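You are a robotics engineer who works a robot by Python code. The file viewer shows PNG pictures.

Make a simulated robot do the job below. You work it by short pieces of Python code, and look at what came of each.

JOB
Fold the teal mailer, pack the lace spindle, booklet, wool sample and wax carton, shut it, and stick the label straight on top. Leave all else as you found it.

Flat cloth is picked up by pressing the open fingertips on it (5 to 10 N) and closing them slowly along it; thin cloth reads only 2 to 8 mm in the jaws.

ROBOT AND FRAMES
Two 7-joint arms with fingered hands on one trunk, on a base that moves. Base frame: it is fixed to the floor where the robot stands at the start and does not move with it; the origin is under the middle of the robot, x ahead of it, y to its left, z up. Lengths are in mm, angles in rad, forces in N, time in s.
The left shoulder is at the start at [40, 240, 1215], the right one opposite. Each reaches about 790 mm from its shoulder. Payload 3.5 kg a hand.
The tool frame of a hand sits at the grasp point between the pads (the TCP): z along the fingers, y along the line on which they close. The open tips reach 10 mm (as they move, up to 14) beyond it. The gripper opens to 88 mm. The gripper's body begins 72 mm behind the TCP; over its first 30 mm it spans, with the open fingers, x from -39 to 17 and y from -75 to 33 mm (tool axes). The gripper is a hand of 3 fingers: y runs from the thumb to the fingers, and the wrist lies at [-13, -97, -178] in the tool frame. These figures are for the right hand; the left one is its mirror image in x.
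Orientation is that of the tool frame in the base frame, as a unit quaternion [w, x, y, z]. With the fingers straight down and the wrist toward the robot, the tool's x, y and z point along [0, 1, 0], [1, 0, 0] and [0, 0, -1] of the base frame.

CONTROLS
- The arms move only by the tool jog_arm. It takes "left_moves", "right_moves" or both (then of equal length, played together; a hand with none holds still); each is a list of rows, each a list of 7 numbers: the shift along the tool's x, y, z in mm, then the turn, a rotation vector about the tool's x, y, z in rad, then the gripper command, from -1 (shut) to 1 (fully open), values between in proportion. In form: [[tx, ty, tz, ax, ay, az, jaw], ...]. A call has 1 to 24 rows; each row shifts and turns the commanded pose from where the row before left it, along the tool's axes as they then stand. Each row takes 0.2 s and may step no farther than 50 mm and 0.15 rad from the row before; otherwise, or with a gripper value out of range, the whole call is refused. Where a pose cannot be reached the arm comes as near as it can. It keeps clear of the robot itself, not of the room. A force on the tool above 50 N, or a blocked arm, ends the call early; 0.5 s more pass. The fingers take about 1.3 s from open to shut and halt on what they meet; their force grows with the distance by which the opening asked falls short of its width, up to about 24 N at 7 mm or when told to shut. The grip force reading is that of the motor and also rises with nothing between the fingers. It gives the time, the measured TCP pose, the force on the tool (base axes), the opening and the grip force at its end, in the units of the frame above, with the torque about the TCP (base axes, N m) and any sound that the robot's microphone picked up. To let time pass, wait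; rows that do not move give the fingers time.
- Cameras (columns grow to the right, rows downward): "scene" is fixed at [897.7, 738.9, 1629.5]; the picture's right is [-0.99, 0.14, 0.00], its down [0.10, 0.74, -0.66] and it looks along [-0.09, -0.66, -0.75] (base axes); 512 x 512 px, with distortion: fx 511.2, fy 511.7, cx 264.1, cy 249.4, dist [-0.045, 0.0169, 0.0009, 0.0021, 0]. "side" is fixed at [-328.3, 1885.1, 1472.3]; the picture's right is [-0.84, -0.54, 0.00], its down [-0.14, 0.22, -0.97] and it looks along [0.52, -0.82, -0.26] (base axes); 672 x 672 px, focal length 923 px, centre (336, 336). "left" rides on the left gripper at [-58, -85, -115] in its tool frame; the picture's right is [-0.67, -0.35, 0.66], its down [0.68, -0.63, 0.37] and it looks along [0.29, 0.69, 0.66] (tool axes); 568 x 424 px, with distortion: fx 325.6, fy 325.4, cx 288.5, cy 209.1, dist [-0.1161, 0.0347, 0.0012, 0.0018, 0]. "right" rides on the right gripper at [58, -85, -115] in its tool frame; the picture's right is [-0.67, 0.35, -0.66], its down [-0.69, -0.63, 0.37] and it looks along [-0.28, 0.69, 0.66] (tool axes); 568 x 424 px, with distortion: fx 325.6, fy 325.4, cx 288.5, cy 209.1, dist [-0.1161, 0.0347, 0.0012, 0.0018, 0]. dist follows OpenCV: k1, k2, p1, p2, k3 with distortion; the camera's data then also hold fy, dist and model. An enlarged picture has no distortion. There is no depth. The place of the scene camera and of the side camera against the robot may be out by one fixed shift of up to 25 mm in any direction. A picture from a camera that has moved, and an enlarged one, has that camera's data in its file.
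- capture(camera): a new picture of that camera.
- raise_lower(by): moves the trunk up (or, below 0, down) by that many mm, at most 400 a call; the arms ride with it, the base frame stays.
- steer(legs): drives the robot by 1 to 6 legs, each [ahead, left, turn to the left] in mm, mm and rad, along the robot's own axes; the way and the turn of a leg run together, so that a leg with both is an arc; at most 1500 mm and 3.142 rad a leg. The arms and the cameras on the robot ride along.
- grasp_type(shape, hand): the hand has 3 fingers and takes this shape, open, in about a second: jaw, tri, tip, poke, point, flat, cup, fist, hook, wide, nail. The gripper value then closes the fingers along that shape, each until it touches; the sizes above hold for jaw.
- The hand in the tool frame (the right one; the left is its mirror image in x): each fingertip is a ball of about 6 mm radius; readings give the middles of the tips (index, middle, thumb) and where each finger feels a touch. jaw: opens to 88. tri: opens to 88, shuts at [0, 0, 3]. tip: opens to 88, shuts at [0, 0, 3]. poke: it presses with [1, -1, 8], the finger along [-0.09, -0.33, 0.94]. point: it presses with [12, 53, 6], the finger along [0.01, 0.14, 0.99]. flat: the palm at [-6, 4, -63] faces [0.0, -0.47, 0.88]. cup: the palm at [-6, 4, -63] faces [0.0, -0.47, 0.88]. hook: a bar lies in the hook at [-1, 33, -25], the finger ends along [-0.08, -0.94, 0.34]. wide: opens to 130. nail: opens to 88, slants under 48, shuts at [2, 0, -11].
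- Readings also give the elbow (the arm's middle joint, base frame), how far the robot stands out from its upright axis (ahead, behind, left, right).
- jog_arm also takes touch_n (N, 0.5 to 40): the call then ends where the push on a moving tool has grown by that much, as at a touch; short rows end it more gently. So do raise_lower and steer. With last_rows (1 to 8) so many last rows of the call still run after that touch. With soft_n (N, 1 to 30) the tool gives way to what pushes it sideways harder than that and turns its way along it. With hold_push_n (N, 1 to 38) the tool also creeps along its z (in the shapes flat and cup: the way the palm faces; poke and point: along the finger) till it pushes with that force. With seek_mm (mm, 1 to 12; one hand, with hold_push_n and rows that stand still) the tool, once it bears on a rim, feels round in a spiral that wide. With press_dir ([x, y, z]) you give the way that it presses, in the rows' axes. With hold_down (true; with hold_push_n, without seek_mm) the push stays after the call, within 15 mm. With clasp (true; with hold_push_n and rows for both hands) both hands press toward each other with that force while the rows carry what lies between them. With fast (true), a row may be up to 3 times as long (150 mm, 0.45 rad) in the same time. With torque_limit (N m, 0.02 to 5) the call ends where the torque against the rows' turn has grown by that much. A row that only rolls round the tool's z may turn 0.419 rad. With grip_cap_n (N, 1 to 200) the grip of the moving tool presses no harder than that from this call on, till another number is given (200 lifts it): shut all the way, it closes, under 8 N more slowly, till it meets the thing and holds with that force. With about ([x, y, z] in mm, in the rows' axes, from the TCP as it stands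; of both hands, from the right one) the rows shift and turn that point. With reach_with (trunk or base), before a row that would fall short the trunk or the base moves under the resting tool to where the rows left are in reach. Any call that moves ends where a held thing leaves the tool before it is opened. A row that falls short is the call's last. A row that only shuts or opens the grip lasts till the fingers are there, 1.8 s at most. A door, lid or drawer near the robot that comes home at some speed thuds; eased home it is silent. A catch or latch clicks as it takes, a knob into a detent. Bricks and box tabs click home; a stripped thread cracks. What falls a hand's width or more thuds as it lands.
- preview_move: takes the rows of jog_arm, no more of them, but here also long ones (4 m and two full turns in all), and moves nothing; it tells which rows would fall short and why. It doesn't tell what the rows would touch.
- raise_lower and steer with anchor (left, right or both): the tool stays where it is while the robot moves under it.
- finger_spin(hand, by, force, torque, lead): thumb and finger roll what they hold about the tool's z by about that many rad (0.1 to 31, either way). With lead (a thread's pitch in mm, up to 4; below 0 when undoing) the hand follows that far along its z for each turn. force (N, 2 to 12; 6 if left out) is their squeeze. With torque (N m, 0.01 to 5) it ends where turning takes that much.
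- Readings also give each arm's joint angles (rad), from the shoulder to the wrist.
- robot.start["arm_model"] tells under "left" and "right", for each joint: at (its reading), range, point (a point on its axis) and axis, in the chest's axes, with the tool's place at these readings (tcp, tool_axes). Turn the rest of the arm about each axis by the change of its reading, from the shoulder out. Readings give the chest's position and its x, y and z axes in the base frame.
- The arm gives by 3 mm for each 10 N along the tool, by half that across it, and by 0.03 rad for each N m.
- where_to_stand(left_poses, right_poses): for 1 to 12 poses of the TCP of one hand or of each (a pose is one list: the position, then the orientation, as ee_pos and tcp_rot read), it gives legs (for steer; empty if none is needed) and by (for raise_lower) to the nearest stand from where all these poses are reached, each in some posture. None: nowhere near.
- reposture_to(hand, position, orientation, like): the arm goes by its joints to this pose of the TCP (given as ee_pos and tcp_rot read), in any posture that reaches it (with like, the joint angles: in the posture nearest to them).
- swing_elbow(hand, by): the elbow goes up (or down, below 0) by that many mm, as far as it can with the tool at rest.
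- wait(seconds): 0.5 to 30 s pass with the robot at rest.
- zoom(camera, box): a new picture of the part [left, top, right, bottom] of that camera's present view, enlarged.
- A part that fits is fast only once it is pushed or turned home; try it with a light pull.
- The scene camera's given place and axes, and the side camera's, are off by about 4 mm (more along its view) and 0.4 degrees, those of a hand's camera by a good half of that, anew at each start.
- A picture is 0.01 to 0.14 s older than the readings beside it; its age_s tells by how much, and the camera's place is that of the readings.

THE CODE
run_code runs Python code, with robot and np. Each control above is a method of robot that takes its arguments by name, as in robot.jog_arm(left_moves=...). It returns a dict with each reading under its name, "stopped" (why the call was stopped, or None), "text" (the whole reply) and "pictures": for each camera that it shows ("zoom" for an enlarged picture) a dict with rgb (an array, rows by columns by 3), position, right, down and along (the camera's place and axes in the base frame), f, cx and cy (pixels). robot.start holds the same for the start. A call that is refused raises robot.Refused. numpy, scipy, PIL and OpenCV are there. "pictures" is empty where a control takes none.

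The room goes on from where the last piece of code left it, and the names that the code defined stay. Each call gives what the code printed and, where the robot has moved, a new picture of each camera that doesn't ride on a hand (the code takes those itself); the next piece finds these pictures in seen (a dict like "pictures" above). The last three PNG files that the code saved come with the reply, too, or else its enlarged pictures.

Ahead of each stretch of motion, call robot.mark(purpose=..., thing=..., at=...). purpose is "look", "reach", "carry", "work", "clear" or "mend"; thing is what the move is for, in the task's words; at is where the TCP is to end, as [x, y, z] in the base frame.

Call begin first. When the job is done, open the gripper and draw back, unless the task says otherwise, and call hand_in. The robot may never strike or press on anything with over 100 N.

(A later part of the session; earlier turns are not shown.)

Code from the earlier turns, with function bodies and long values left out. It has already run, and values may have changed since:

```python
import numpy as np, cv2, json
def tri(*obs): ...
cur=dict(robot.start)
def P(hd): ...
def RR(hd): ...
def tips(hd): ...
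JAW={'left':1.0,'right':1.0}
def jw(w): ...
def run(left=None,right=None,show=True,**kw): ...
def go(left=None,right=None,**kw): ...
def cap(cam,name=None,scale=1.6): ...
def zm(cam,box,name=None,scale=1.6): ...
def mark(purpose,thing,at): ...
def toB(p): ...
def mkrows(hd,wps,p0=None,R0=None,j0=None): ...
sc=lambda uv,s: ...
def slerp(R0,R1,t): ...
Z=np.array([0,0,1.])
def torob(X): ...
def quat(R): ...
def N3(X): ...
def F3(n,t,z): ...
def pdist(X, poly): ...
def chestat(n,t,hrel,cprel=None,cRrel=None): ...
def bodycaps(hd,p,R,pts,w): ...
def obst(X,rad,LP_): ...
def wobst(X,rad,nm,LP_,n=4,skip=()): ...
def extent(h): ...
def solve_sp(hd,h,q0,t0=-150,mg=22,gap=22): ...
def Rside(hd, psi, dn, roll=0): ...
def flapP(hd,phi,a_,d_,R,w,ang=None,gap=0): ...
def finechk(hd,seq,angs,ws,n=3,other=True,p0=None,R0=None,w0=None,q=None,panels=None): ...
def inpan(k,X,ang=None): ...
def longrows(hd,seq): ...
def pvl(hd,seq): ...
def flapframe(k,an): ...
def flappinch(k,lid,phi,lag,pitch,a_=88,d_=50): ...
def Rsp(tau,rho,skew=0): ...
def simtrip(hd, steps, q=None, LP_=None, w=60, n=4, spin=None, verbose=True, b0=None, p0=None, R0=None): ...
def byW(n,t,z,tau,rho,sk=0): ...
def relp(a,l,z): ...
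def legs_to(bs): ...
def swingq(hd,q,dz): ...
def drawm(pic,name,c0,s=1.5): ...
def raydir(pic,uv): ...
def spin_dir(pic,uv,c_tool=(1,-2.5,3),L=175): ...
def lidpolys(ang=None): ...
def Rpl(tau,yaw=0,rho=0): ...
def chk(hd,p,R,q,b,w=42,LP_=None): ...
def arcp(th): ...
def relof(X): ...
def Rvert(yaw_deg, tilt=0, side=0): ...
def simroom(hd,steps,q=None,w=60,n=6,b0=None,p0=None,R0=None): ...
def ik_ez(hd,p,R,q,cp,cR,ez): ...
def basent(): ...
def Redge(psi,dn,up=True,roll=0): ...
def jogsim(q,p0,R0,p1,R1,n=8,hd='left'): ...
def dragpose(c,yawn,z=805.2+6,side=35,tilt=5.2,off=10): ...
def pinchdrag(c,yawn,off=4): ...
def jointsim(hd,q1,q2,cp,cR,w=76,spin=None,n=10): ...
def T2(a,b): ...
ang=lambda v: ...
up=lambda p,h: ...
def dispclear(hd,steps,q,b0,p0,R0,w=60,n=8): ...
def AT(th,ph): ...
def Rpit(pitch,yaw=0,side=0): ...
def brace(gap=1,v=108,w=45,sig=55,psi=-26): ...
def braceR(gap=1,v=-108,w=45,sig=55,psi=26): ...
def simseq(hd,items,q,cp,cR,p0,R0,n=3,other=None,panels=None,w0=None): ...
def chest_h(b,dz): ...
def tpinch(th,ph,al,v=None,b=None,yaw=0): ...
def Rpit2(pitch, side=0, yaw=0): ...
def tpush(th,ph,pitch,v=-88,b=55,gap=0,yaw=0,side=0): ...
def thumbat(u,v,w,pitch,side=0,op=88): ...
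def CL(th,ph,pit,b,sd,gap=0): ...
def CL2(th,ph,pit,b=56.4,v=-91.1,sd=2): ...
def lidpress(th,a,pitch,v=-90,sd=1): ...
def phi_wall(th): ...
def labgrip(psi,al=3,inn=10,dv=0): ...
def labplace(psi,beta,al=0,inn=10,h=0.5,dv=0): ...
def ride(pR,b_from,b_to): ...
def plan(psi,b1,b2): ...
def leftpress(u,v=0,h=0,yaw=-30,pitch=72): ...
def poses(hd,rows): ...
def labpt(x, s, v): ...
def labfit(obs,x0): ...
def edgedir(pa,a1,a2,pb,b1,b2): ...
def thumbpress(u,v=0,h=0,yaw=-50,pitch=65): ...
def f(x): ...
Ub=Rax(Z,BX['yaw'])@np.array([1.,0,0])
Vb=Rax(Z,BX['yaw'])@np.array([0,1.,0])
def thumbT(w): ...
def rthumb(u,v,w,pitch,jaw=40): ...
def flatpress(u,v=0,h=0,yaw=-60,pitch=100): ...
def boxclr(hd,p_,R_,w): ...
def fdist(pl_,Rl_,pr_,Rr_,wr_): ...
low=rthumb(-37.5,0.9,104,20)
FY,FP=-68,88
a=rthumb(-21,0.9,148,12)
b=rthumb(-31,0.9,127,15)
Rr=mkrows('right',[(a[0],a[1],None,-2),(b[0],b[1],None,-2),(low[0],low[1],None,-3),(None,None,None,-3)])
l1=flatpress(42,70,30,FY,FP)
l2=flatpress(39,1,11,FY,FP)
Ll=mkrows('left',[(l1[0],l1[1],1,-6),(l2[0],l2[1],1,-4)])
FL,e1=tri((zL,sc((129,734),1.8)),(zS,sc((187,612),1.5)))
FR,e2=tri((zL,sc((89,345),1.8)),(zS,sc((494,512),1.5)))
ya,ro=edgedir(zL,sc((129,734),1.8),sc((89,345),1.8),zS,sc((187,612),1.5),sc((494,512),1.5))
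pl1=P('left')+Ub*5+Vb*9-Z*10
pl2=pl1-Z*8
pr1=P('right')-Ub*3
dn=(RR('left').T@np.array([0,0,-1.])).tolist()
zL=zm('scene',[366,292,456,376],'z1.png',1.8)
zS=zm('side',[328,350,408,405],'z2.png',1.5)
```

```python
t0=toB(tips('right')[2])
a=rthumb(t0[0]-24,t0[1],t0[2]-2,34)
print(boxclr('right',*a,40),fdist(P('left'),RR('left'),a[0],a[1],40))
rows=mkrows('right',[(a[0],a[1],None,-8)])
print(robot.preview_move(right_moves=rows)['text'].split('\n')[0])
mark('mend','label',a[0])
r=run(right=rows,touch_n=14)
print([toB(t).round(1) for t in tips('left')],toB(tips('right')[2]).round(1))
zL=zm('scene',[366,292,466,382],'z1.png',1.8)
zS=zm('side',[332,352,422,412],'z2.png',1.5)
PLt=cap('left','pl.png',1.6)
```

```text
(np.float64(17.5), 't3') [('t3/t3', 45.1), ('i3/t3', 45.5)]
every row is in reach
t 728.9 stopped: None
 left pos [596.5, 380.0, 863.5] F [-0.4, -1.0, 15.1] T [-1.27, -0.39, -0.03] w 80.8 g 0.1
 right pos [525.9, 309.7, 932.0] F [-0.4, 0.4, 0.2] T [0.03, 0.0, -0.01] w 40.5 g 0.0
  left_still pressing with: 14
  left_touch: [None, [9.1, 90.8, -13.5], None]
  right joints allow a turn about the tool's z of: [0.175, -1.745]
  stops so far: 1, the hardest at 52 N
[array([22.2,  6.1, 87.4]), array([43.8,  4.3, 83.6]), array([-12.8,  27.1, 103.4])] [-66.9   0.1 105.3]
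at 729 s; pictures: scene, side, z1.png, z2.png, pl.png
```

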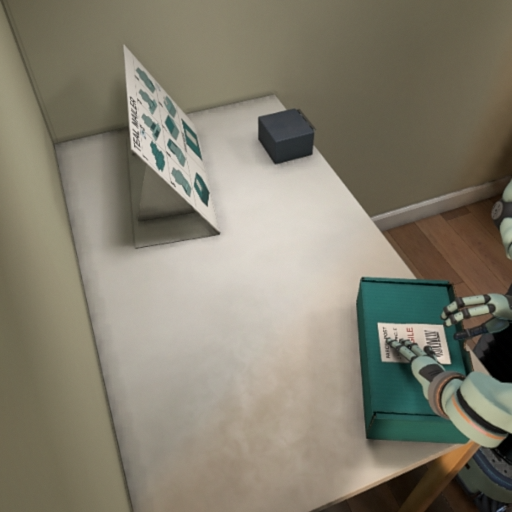

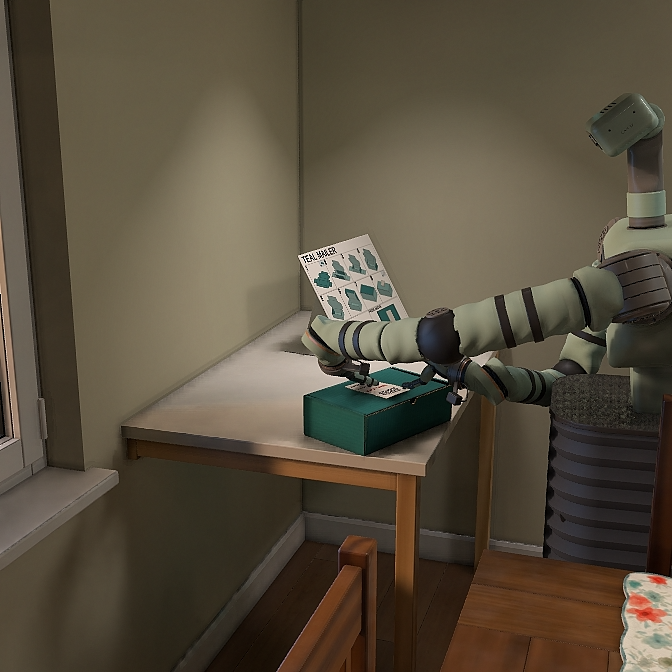

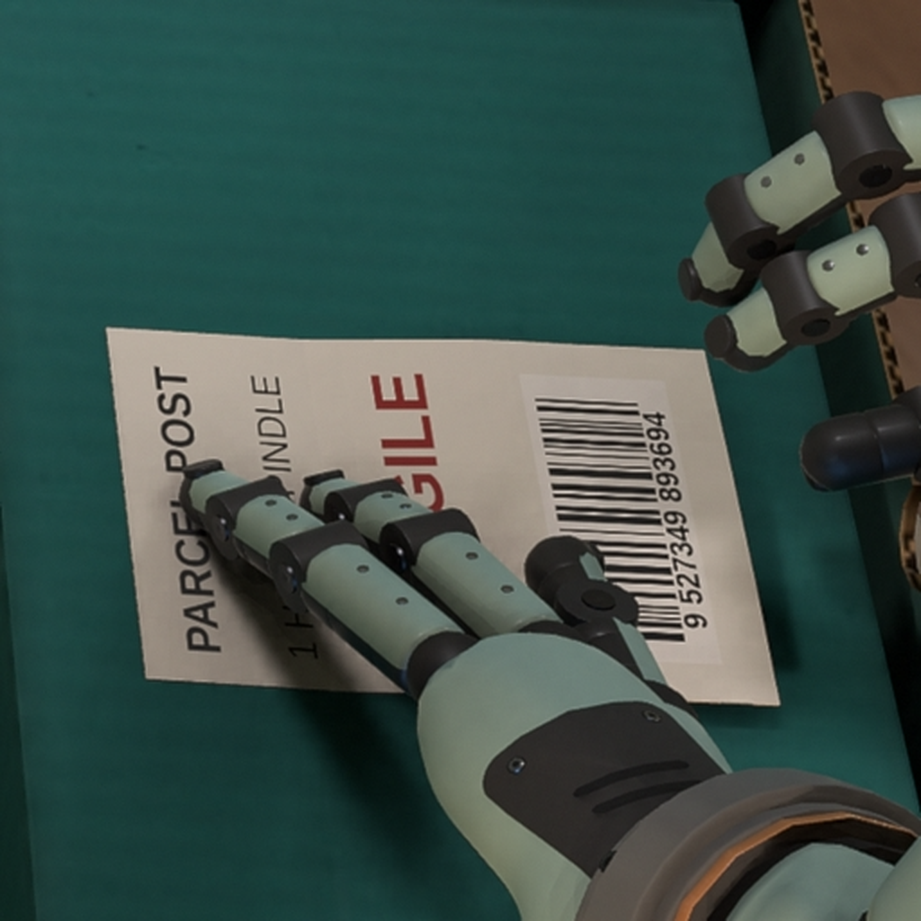

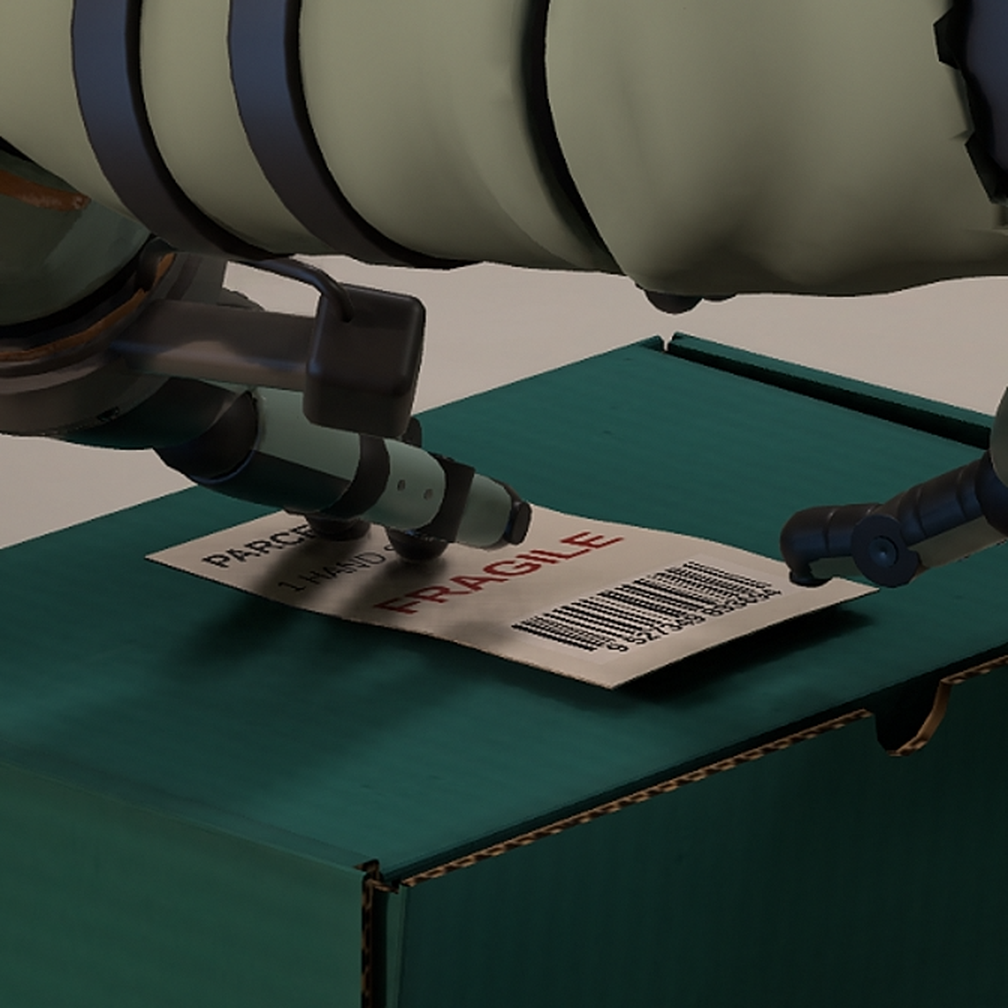

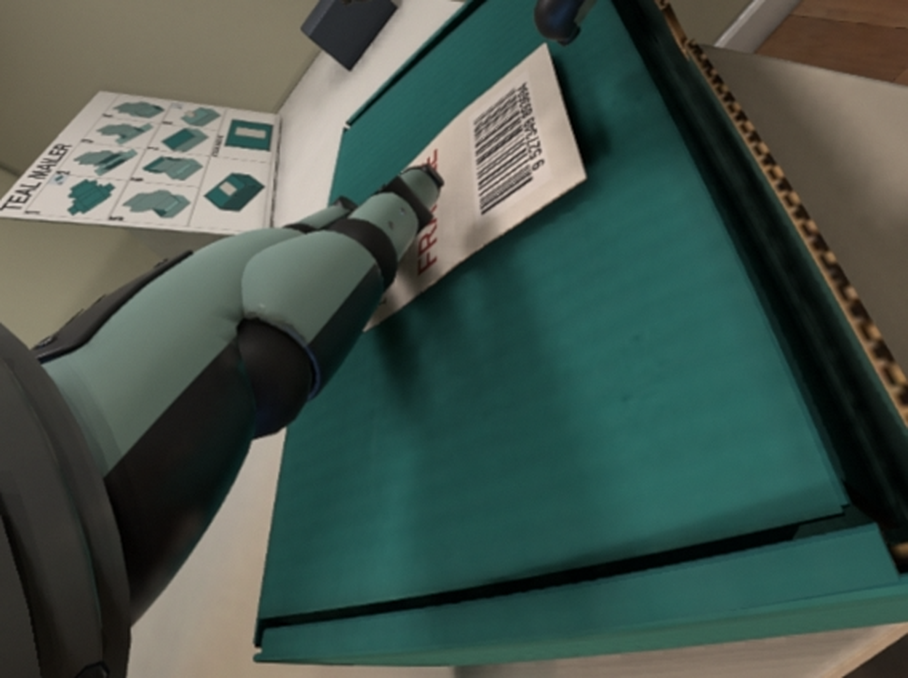

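```python
p0=P('right').copy(); R0=RR('right').copy()
Rend=Rvert(14.7+15,90-35); pend=F3(490,-130,1000)
Rr=mkrows('right',[(p0-Ub*25-Vb*25+Z*25,slerp(R0,Rend,0.12),jw(50),-2),(pend,Rend,1,-8)])
pl1=P('left')+Z*16
Ll=mkrows('left',[(pl1,None,1,-4)])
print(robot.preview_move(right_moves=Rr)['text'].split('\n')[0])
print(min(boxclr('right',p_,R_,70) for p_,R_ in poses('right',Rr)),min(fdist(P('left'),RR('left'),p_,R_,70)[0][1] for p_,R_ in poses('right',Rr)))
mark('clear','label',pend)
r=run(left=Ll,right=Rr,grip_cap_n=200)
print([toB(t).round(1) for t in tips('left')])
zL=zm('scene',[366,292,466,382],'z1.png',1.8)
zS=zm('side',[332,352,422,412],'z2.png',1.5)
PLt=cap('left','pl.png',1.6)
```

```text
right hand would fall short: row 7, 8, 9, 10 (row 7: joint 4 at its end (1 is at the shoulder); short by 20.0 mm and 0.035 rad; another posture of the arm reaches the last pose; with reach_with the robot looks for a place from which the rows are in reach)
(np.float64(18.0), 't3') 68.4
t 730.8 stopped: None
 left pos [596.7, 379.4, 874.0] F [-0.1, -0.9, 4.7] T [-0.41, -0.17, -0.02] w 80.8 g 0.0
 right pos [502.0, 126.4, 979.3] F [0.3, 0.2, 0.4] T [0.02, -0.03, 0.02] w 73.9 g 0.2
  left_touch: [None, [8.9, 83.1, -7.0], None]
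  right hand out of reach, approached as far as the arm can: row 7 (row 7: joint 4 at its end (1 is at the shoulder); short by 20.0 mm and 0.035 rad)
  left joints allow a turn about the tool's z of: [0.349, -0.698]
  right joints allow a turn about the tool's z of: [0.873, 0.0]
  stops so far: 1, the hardest at 52 N
[array([22.6,  4.7, 95.3]), array([41.2,  8.5, 83.9]), array([-11.9,  25.4, 112.7])]
at 731 s; pictures: scene, side, z1.png, z2.png, pl.png
```

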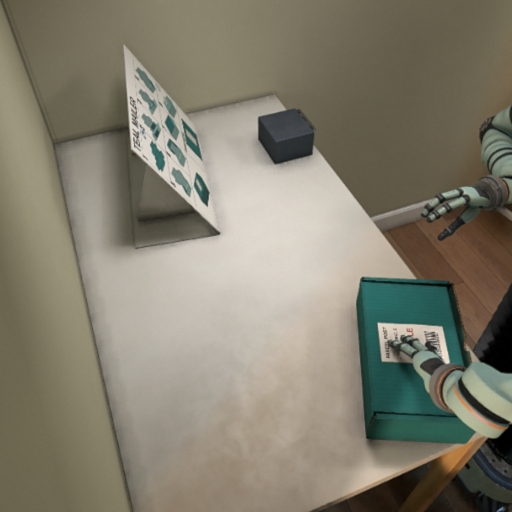

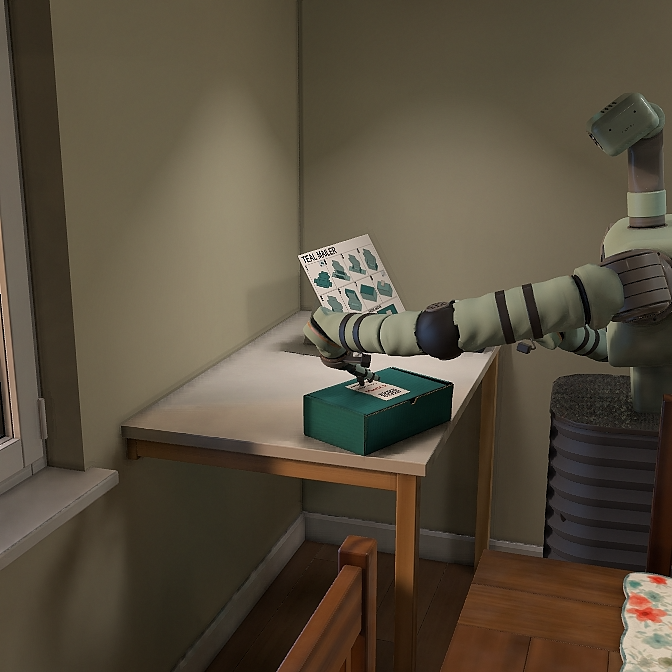

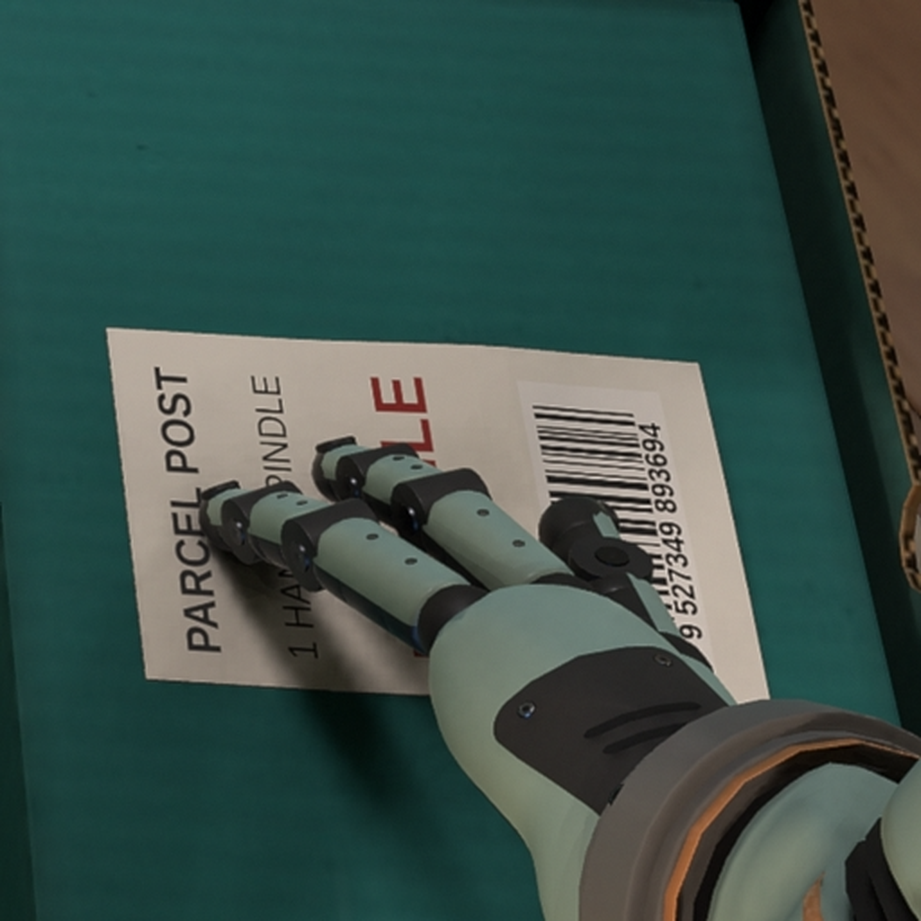

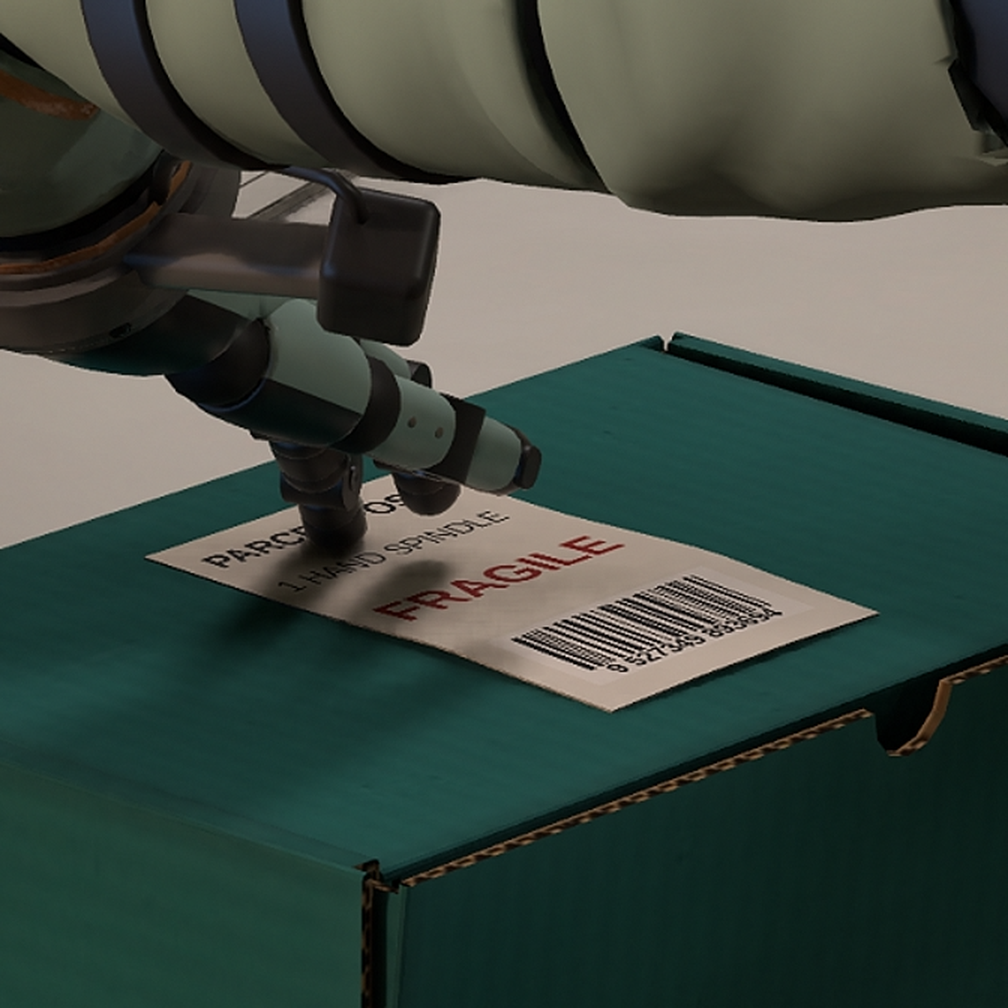

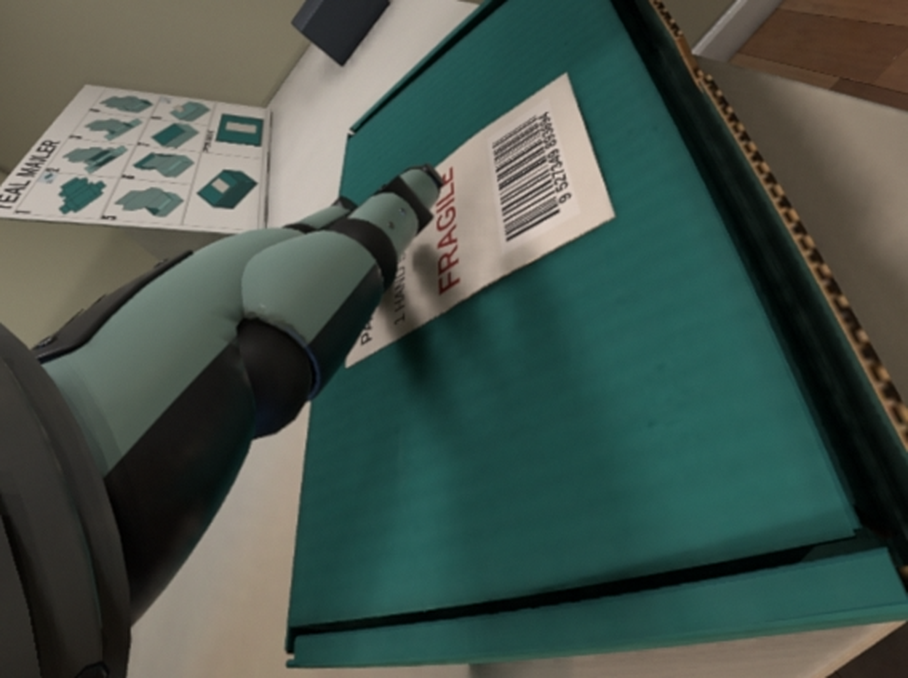

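```python
JAW['right']=jw(74)
p0=P('left').copy()
pa=p0+Z*14; pb=pa-Ub*31-Vb*4; pc_=pb-Z*16
mark('work','label',pc_)
r=go(left=[(pa,None,1,-2),(pb,None,1,-2),(pc_,None,1,-2)])
print([toB(t).round(1) for t in tips('left')])
dn=(RR('left').T@np.array([0,0,-1.])).tolist()
r=run(left=[[0,0,0,0,0,0,1]]*8,hold_push_n=12,press_dir=dn)
print([toB(t).round(1) for t in tips('left')])
zL=zm('scene',[366,292,466,382],'z1.png',1.8)
zS=zm('side',[332,352,422,412],'z2.png',1.5)
```

```text
t 732.5 stopped: None
 left pos [564.8, 382.9, 872.3] F [0.9, 1.0, 1.0] T [-0.1, -0.02, 0.03] w 80.8 g 0.1
 right pos [503.6, 126.4, 979.2] F [-0.1, 0.6, 0.3] T [0.0, 0.03, -0.04] w 73.9 g 0.1
  left_touch: [None, [9.7, 87.5, -9.2], None]
  left joints allow a turn about the tool's z of: [0.698, -0.698]
  stops so far: 1, the hardest at 52 N
[array([-9.2,  2. , 93. ]), array([12.2,  3.4, 85.7]), array([-43.7,  22.5, 110.6])]
t 734.6 stopped: None
 left pos [566.1, 382.6, 861.1] F [-0.2, 2.5, 10.2] T [-0.98, -0.21, -0.05] w 0.1 g 0.1
 right pos [503.1, 126.8, 979.3] F [-0.5, -0.4, 0.9] T [0.03, 0.0, 0.03] w 73.9 g 0.1
  left_mean force: [-0.16, 2.11, 5.67]
  left_touch: [[-10.7, 80.4, -18.1], [8.4, 92.2, -17.4], None]
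  right_mean force: [-0.01, -0.12, 0.0]
  left joints allow a turn about the tool's z of: [0.698, -0.698]
  stops so far: 1, the hardest at 52 N
[array([-7.1,  1.1, 84.2]), array([13.9, -1.2, 84.4]), array([-42.8,  23.5, 100.6])]
at 735 s; pictures: scene, side, z1.png, z2.png
```

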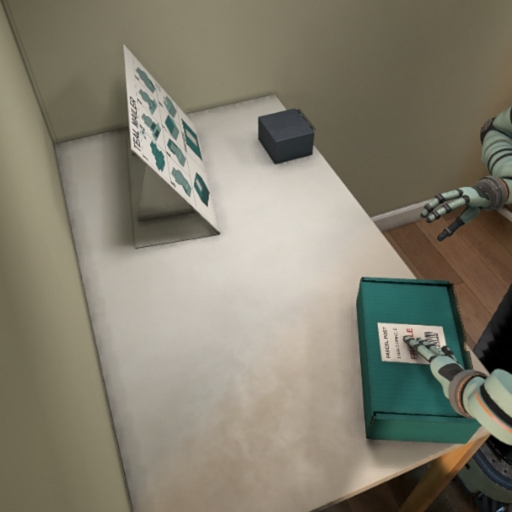

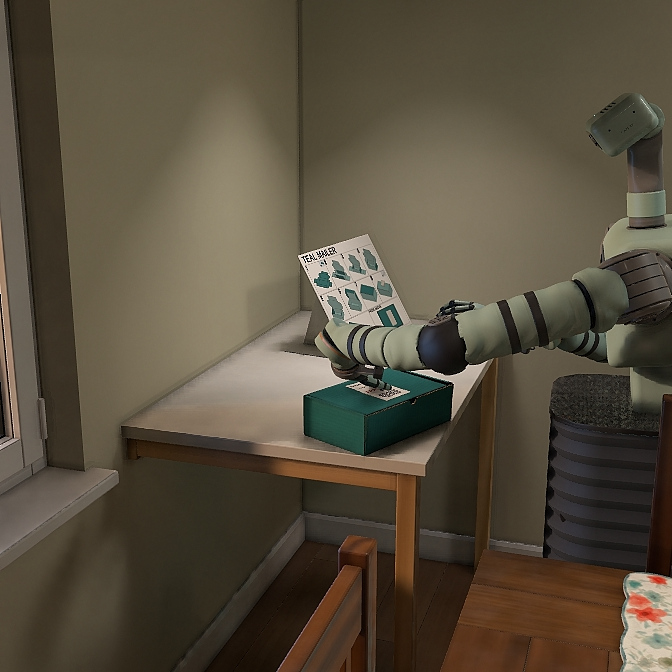

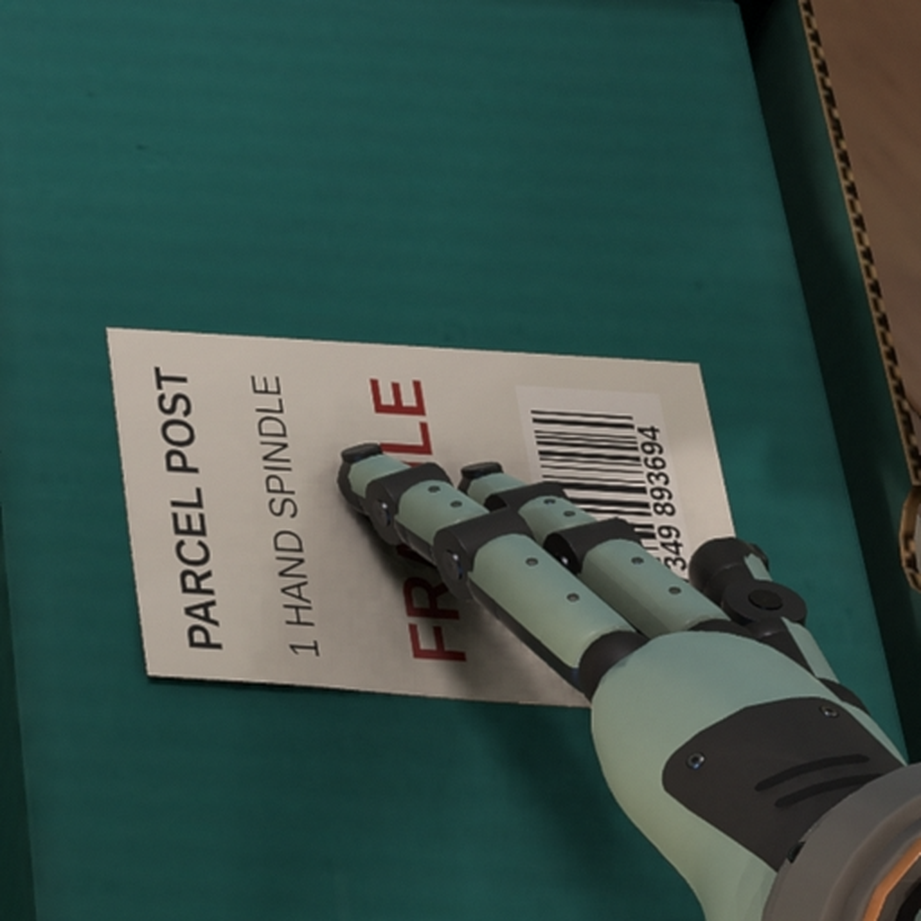

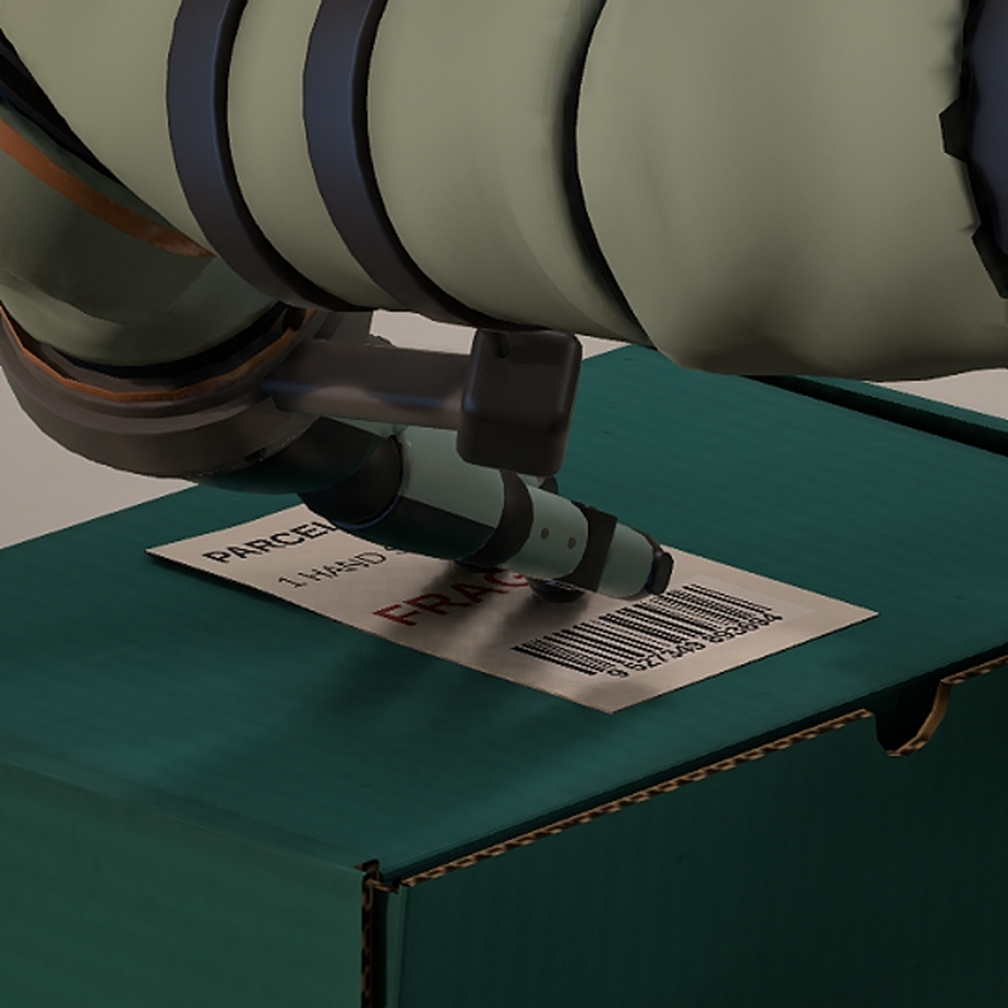

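```python
p0=P('left').copy()
pa=p0+Z*26; pb=pa-Ub*36; pc_=pb-Z*20
mark('work','label',pc_)
r=go(left=[(pa,None,1,-3),(pb,None,1,-2),(pc_,None,1,-2)])
print([toB(t).round(1) for t in tips('left')])
dn=(RR('left').T@np.array([0,0,-1.])).tolist()
r=run(left=[[0,0,0,0,0,0,1]]*8,hold_push_n=12,press_dir=dn)
print([toB(t).round(1) for t in tips('left')])
zL=zm('scene',[366,292,466,382],'z1.png',1.8)
zS=zm('side',[332,352,422,412],'z2.png',1.5)
```

```text
t 736.5 stopped: None
 left pos [529.8, 388.5, 866.5] F [-0.2, 1.2, 4.3] T [-0.31, -0.07, 0.03] w 0.1 g 0.1
 right pos [503.3, 126.6, 979.3] F [0.2, 1.3, -0.8] T [0.01, -0.02, 0.02] w 73.9 g 0.1
  left_touch: [[-10.5, 79.2, -13.5], [8.4, 91.2, -13.4], None]
  left joints allow a turn about the tool's z of: [1.396, -2.443]
  stops so far: 1, the hardest at 52 N
[array([-44.7,   1.5,  83.6]), array([-22.7,  -2. ,  84.7]), array([-79.2,  21.6, 105.1])]
t 738.4 stopped: None
 left pos [530.6, 389.0, 860.7] F [-0.8, 1.7, 12.9] T [-1.07, -0.29, 0.01] w 0.1 g 0.1
 right pos [503.2, 126.6, 979.2] F [0.3, -0.5, 0.0] T [-0.01, 0.02, -0.02] w 73.9 g 0.0
  left_mean force: [-0.34, 2.29, 8.54]
  left_touch: [[-10.3, 81.2, -17.3], [9.3, 91.4, -17.3], None]
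  right_mean force: [-0.1, 0.06, 0.2]
  left joints allow a turn about the tool's z of: [1.396, -2.443]
  stops so far: 1, the hardest at 52 N
[array([-43.4,   2.1,  82.7]), array([-21.8,  -1.5,  82.5]), array([-79. ,  23.1, 100.3])]
at 738 s; pictures: scene, side, z1.png, z2.png
```

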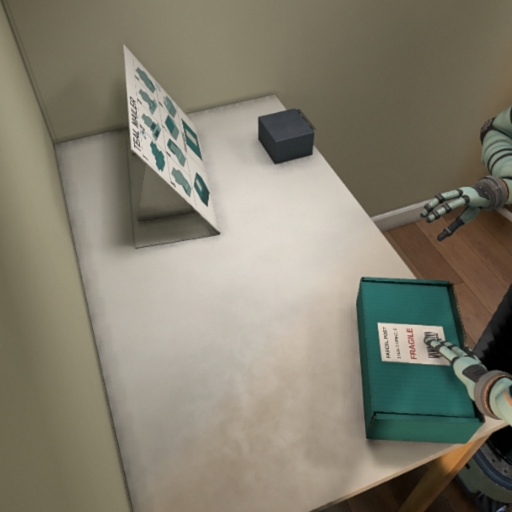

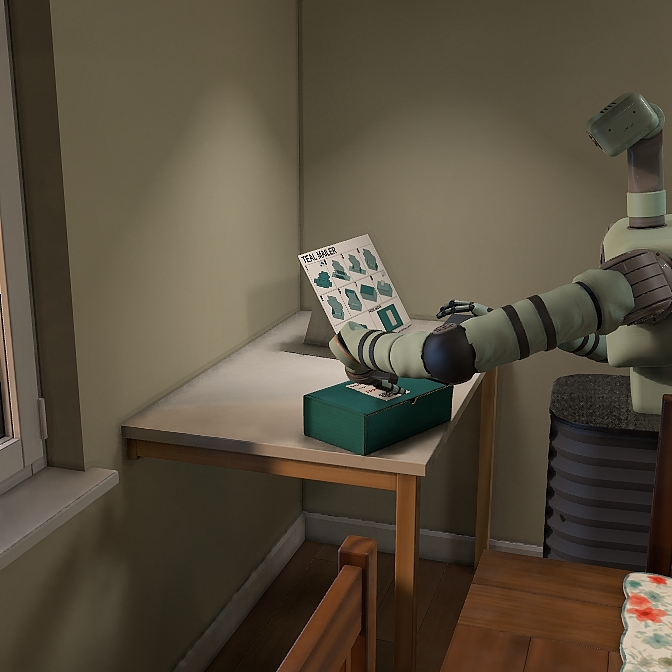

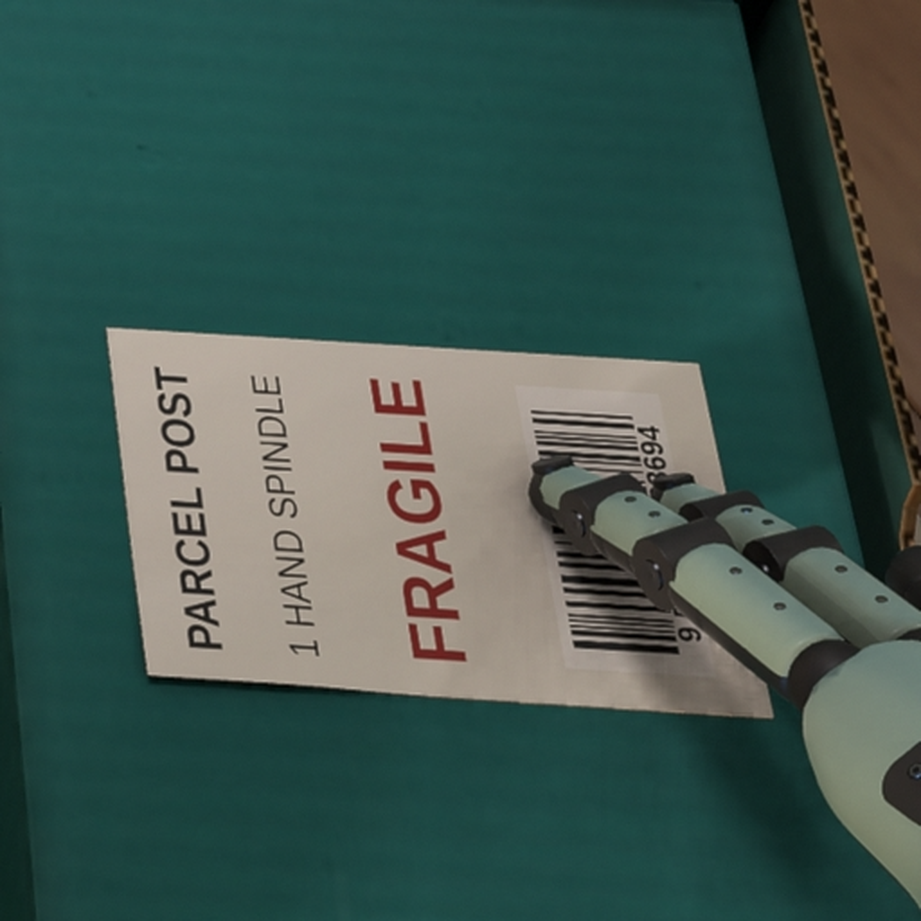

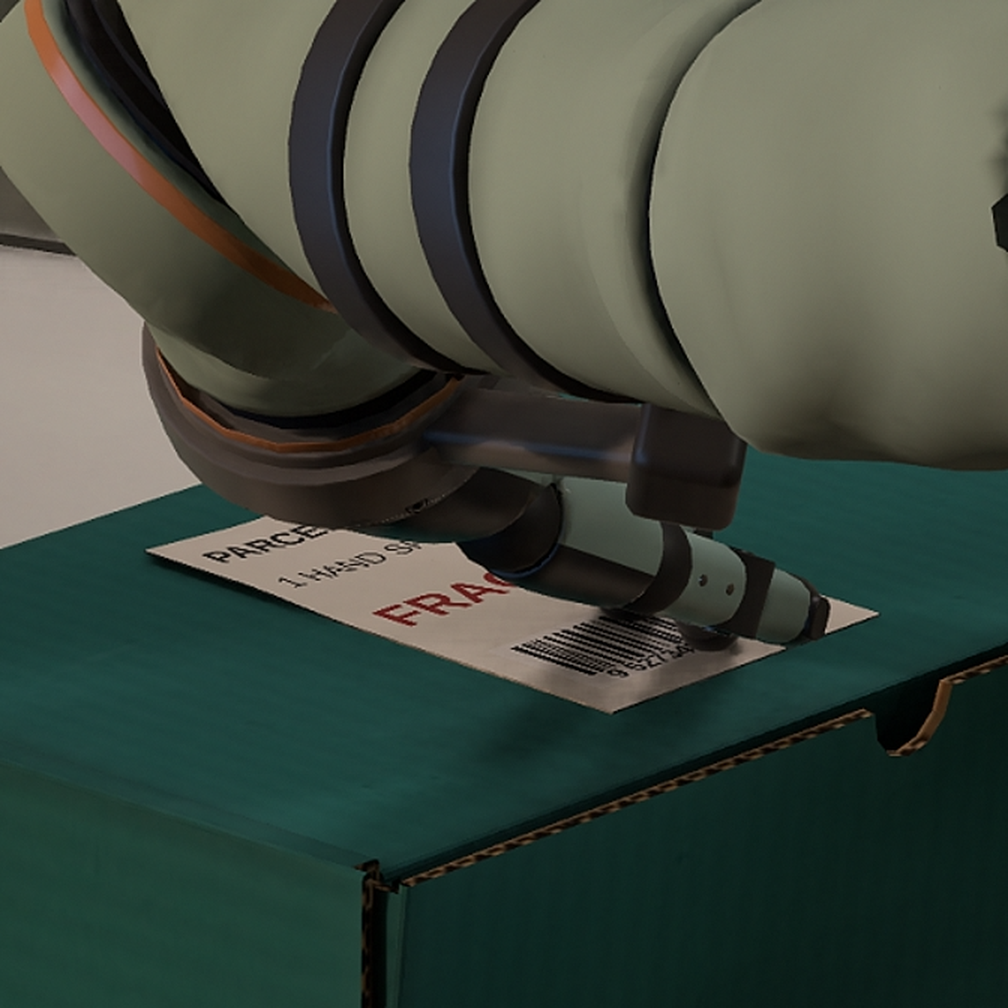

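```python
zq=zm('side',[338,372,378,408],'z2.png',1.5)
zs_=zm('scene',[370,316,420,372],'z1.png',1.8)
PLt=cap('left','pl.png',1.6)
for nm_,a,b in (('FL',(147,675),(144,551)),('NL',(773,719),(612,713)),('NR',(700,364),(878,613))):
    X,e=tri((zL,sc(a,1.8)),(zS,sc(b,1.5))); x=toB(X); print(nm_,x.round(1),e,'lid w',round(83.4-(84.9-x[0])*5.2/160,1))
```

```text
FL [62.  39.8 84.3] [0.0, 0.0] lid w 82.7
NL [-52.   39.4  79.8] [0.0, 0.0] lid w 79.0
NR [-51.6 -36.4  80.3] [0.2, 0.2] lid w 79.0
at 738 s; pictures: z2.png, z1.png, pl.png
```

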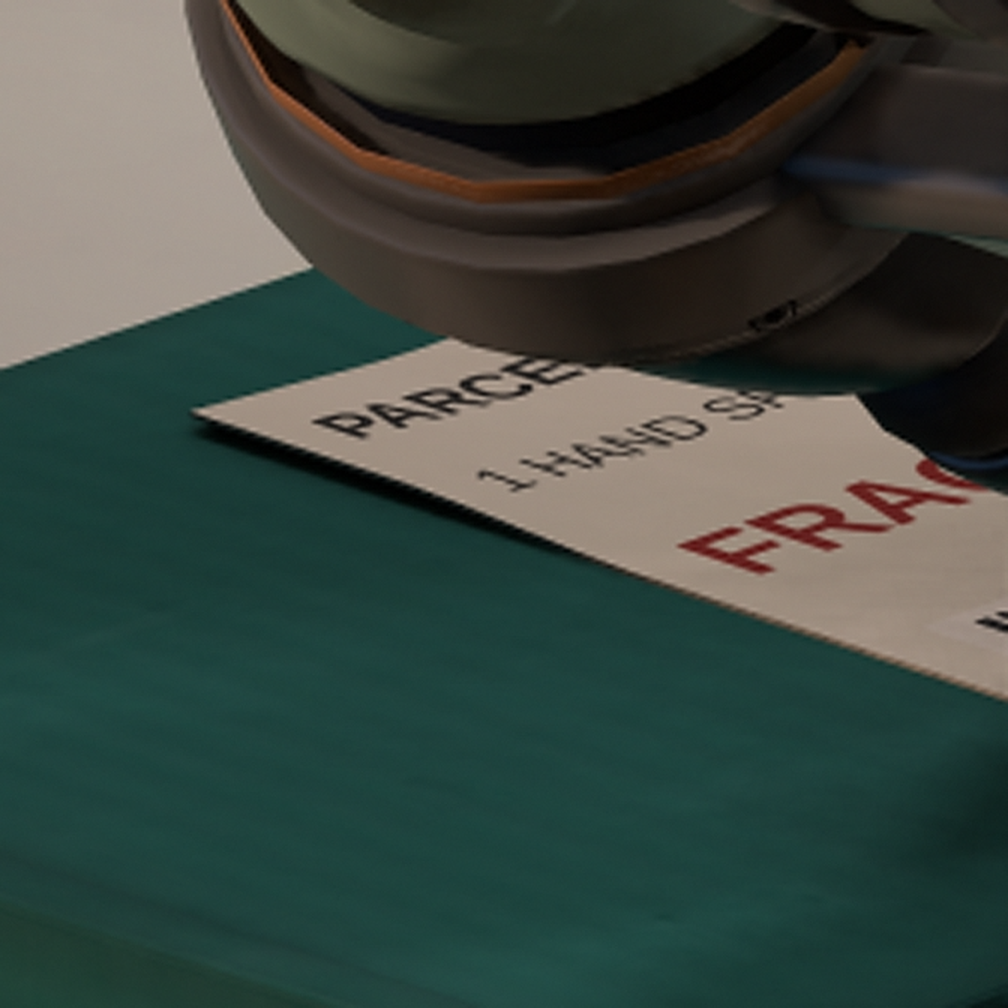

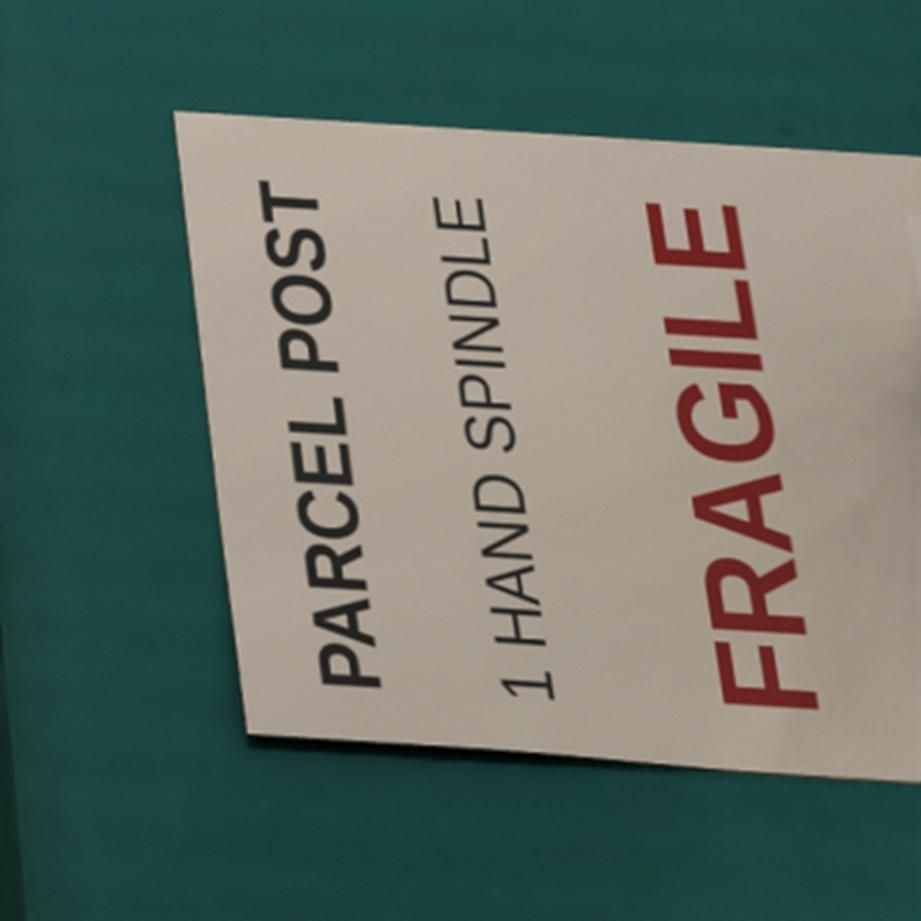

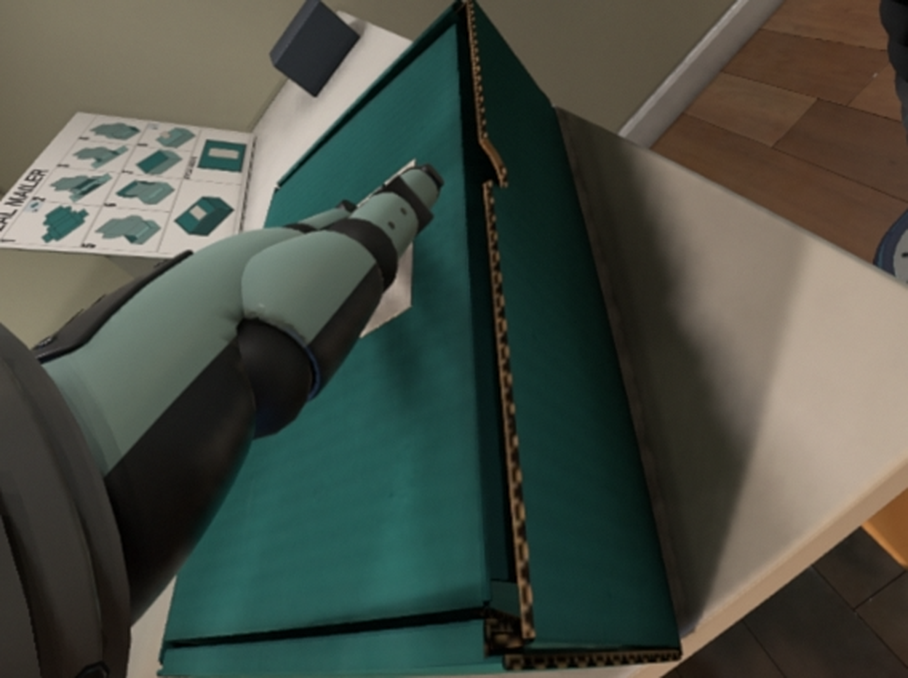

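```python
FTIP=np.array([9.1,88.8,-16.8])
p0=P('left').copy(); R0=RR('left').copy()
c1=flatpress(50,29,16,-48,88); c2=flatpress(50,29,-2,-48,88)
rows=mkrows('left',[(p0+Z*27,None,1,-3),(c1[0],c1[1],1,-4),(c2[0],c2[1],1,-2)])
t=robot.preview_move(left_moves=rows)['text'].split('\n')[0]; print(t)
print([toB(c2[0]+c2[1]@np.array(x)).round() for x in ([-8.9,81.8,-20.7],[9.1,88.8,-16.8],[-34.2,48.5,-40.3])])
if t.startswith('every'):
    mark('work','label',c2[0])
    r=run(left=rows)
    print([toB(t).round(1) for t in tips('left')])
    dn=(RR('left').T@np.array([0,0,-1.])).tolist()
    r=run(left=[[0,0,0,0,0,0,1]]*7,hold_push_n=11,press_dir=dn)
    print([toB(t).round(1) for t in tips('left')])
    zL=zm('scene',[366,292,466,382],'z1.png',1.8)
    zS=zm('side',[332,352,422,412],'z2.png',1.5)
```

```text
every row is in reach
[array([32., 22., 90.]), array([50., 29., 87.]), array([-10.,  31., 109.])]
t 740.7 stopped: None
 left pos [579.8, 388.6, 867.7] F [-0.5, 1.6, 6.4] T [-0.5, -0.38, 0.03] w 0.1 g 0.1
 right pos [503.1, 126.7, 979.3] F [-0.3, -0.6, -0.3] T [-0.01, -0.02, 0.01] w 73.9 g 0.1
  left_touch: [[-10.3, 81.0, -15.6], [8.9, 91.4, -15.7], None]
  left joints allow a turn about the tool's z of: [0.873, -0.349]
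  stops so far: 1, the hardest at 52 N
[array([29.9, 21.6, 86.2]), array([51.5, 25.3, 85.5]), array([-10.1,  29. , 105.1])]
t 742.6 stopped: None
 left pos [582.8, 388.2, 866.6] F [-0.1, 1.3, 11.5] T [-0.84, -0.59, 0.0] w 0.1 g 0.0
 right pos [503.2, 126.2, 979.2] F [-0.4, 0.3, 0.5] T [0.03, 0.01, 0.0] w 73.9 g 0.0
  left_mean force: [-1.23, 1.21, 9.71]
  left_touch: [[-10.2, 81.3, -14.9], [8.9, 91.2, -15.2], None]
  right_mean force: [-0.06, -0.17, 0.32]
  left joints allow a turn about the tool's z of: [0.698, -2.443]
  stops so far: 1, the hardest at 52 N
[array([32.5, 21.1, 86.4]), array([54.1, 26.7, 84.1]), array([ -7.5,  29.7, 104.9])]
at 743 s; pictures: scene, side, z1.png, z2.png
```

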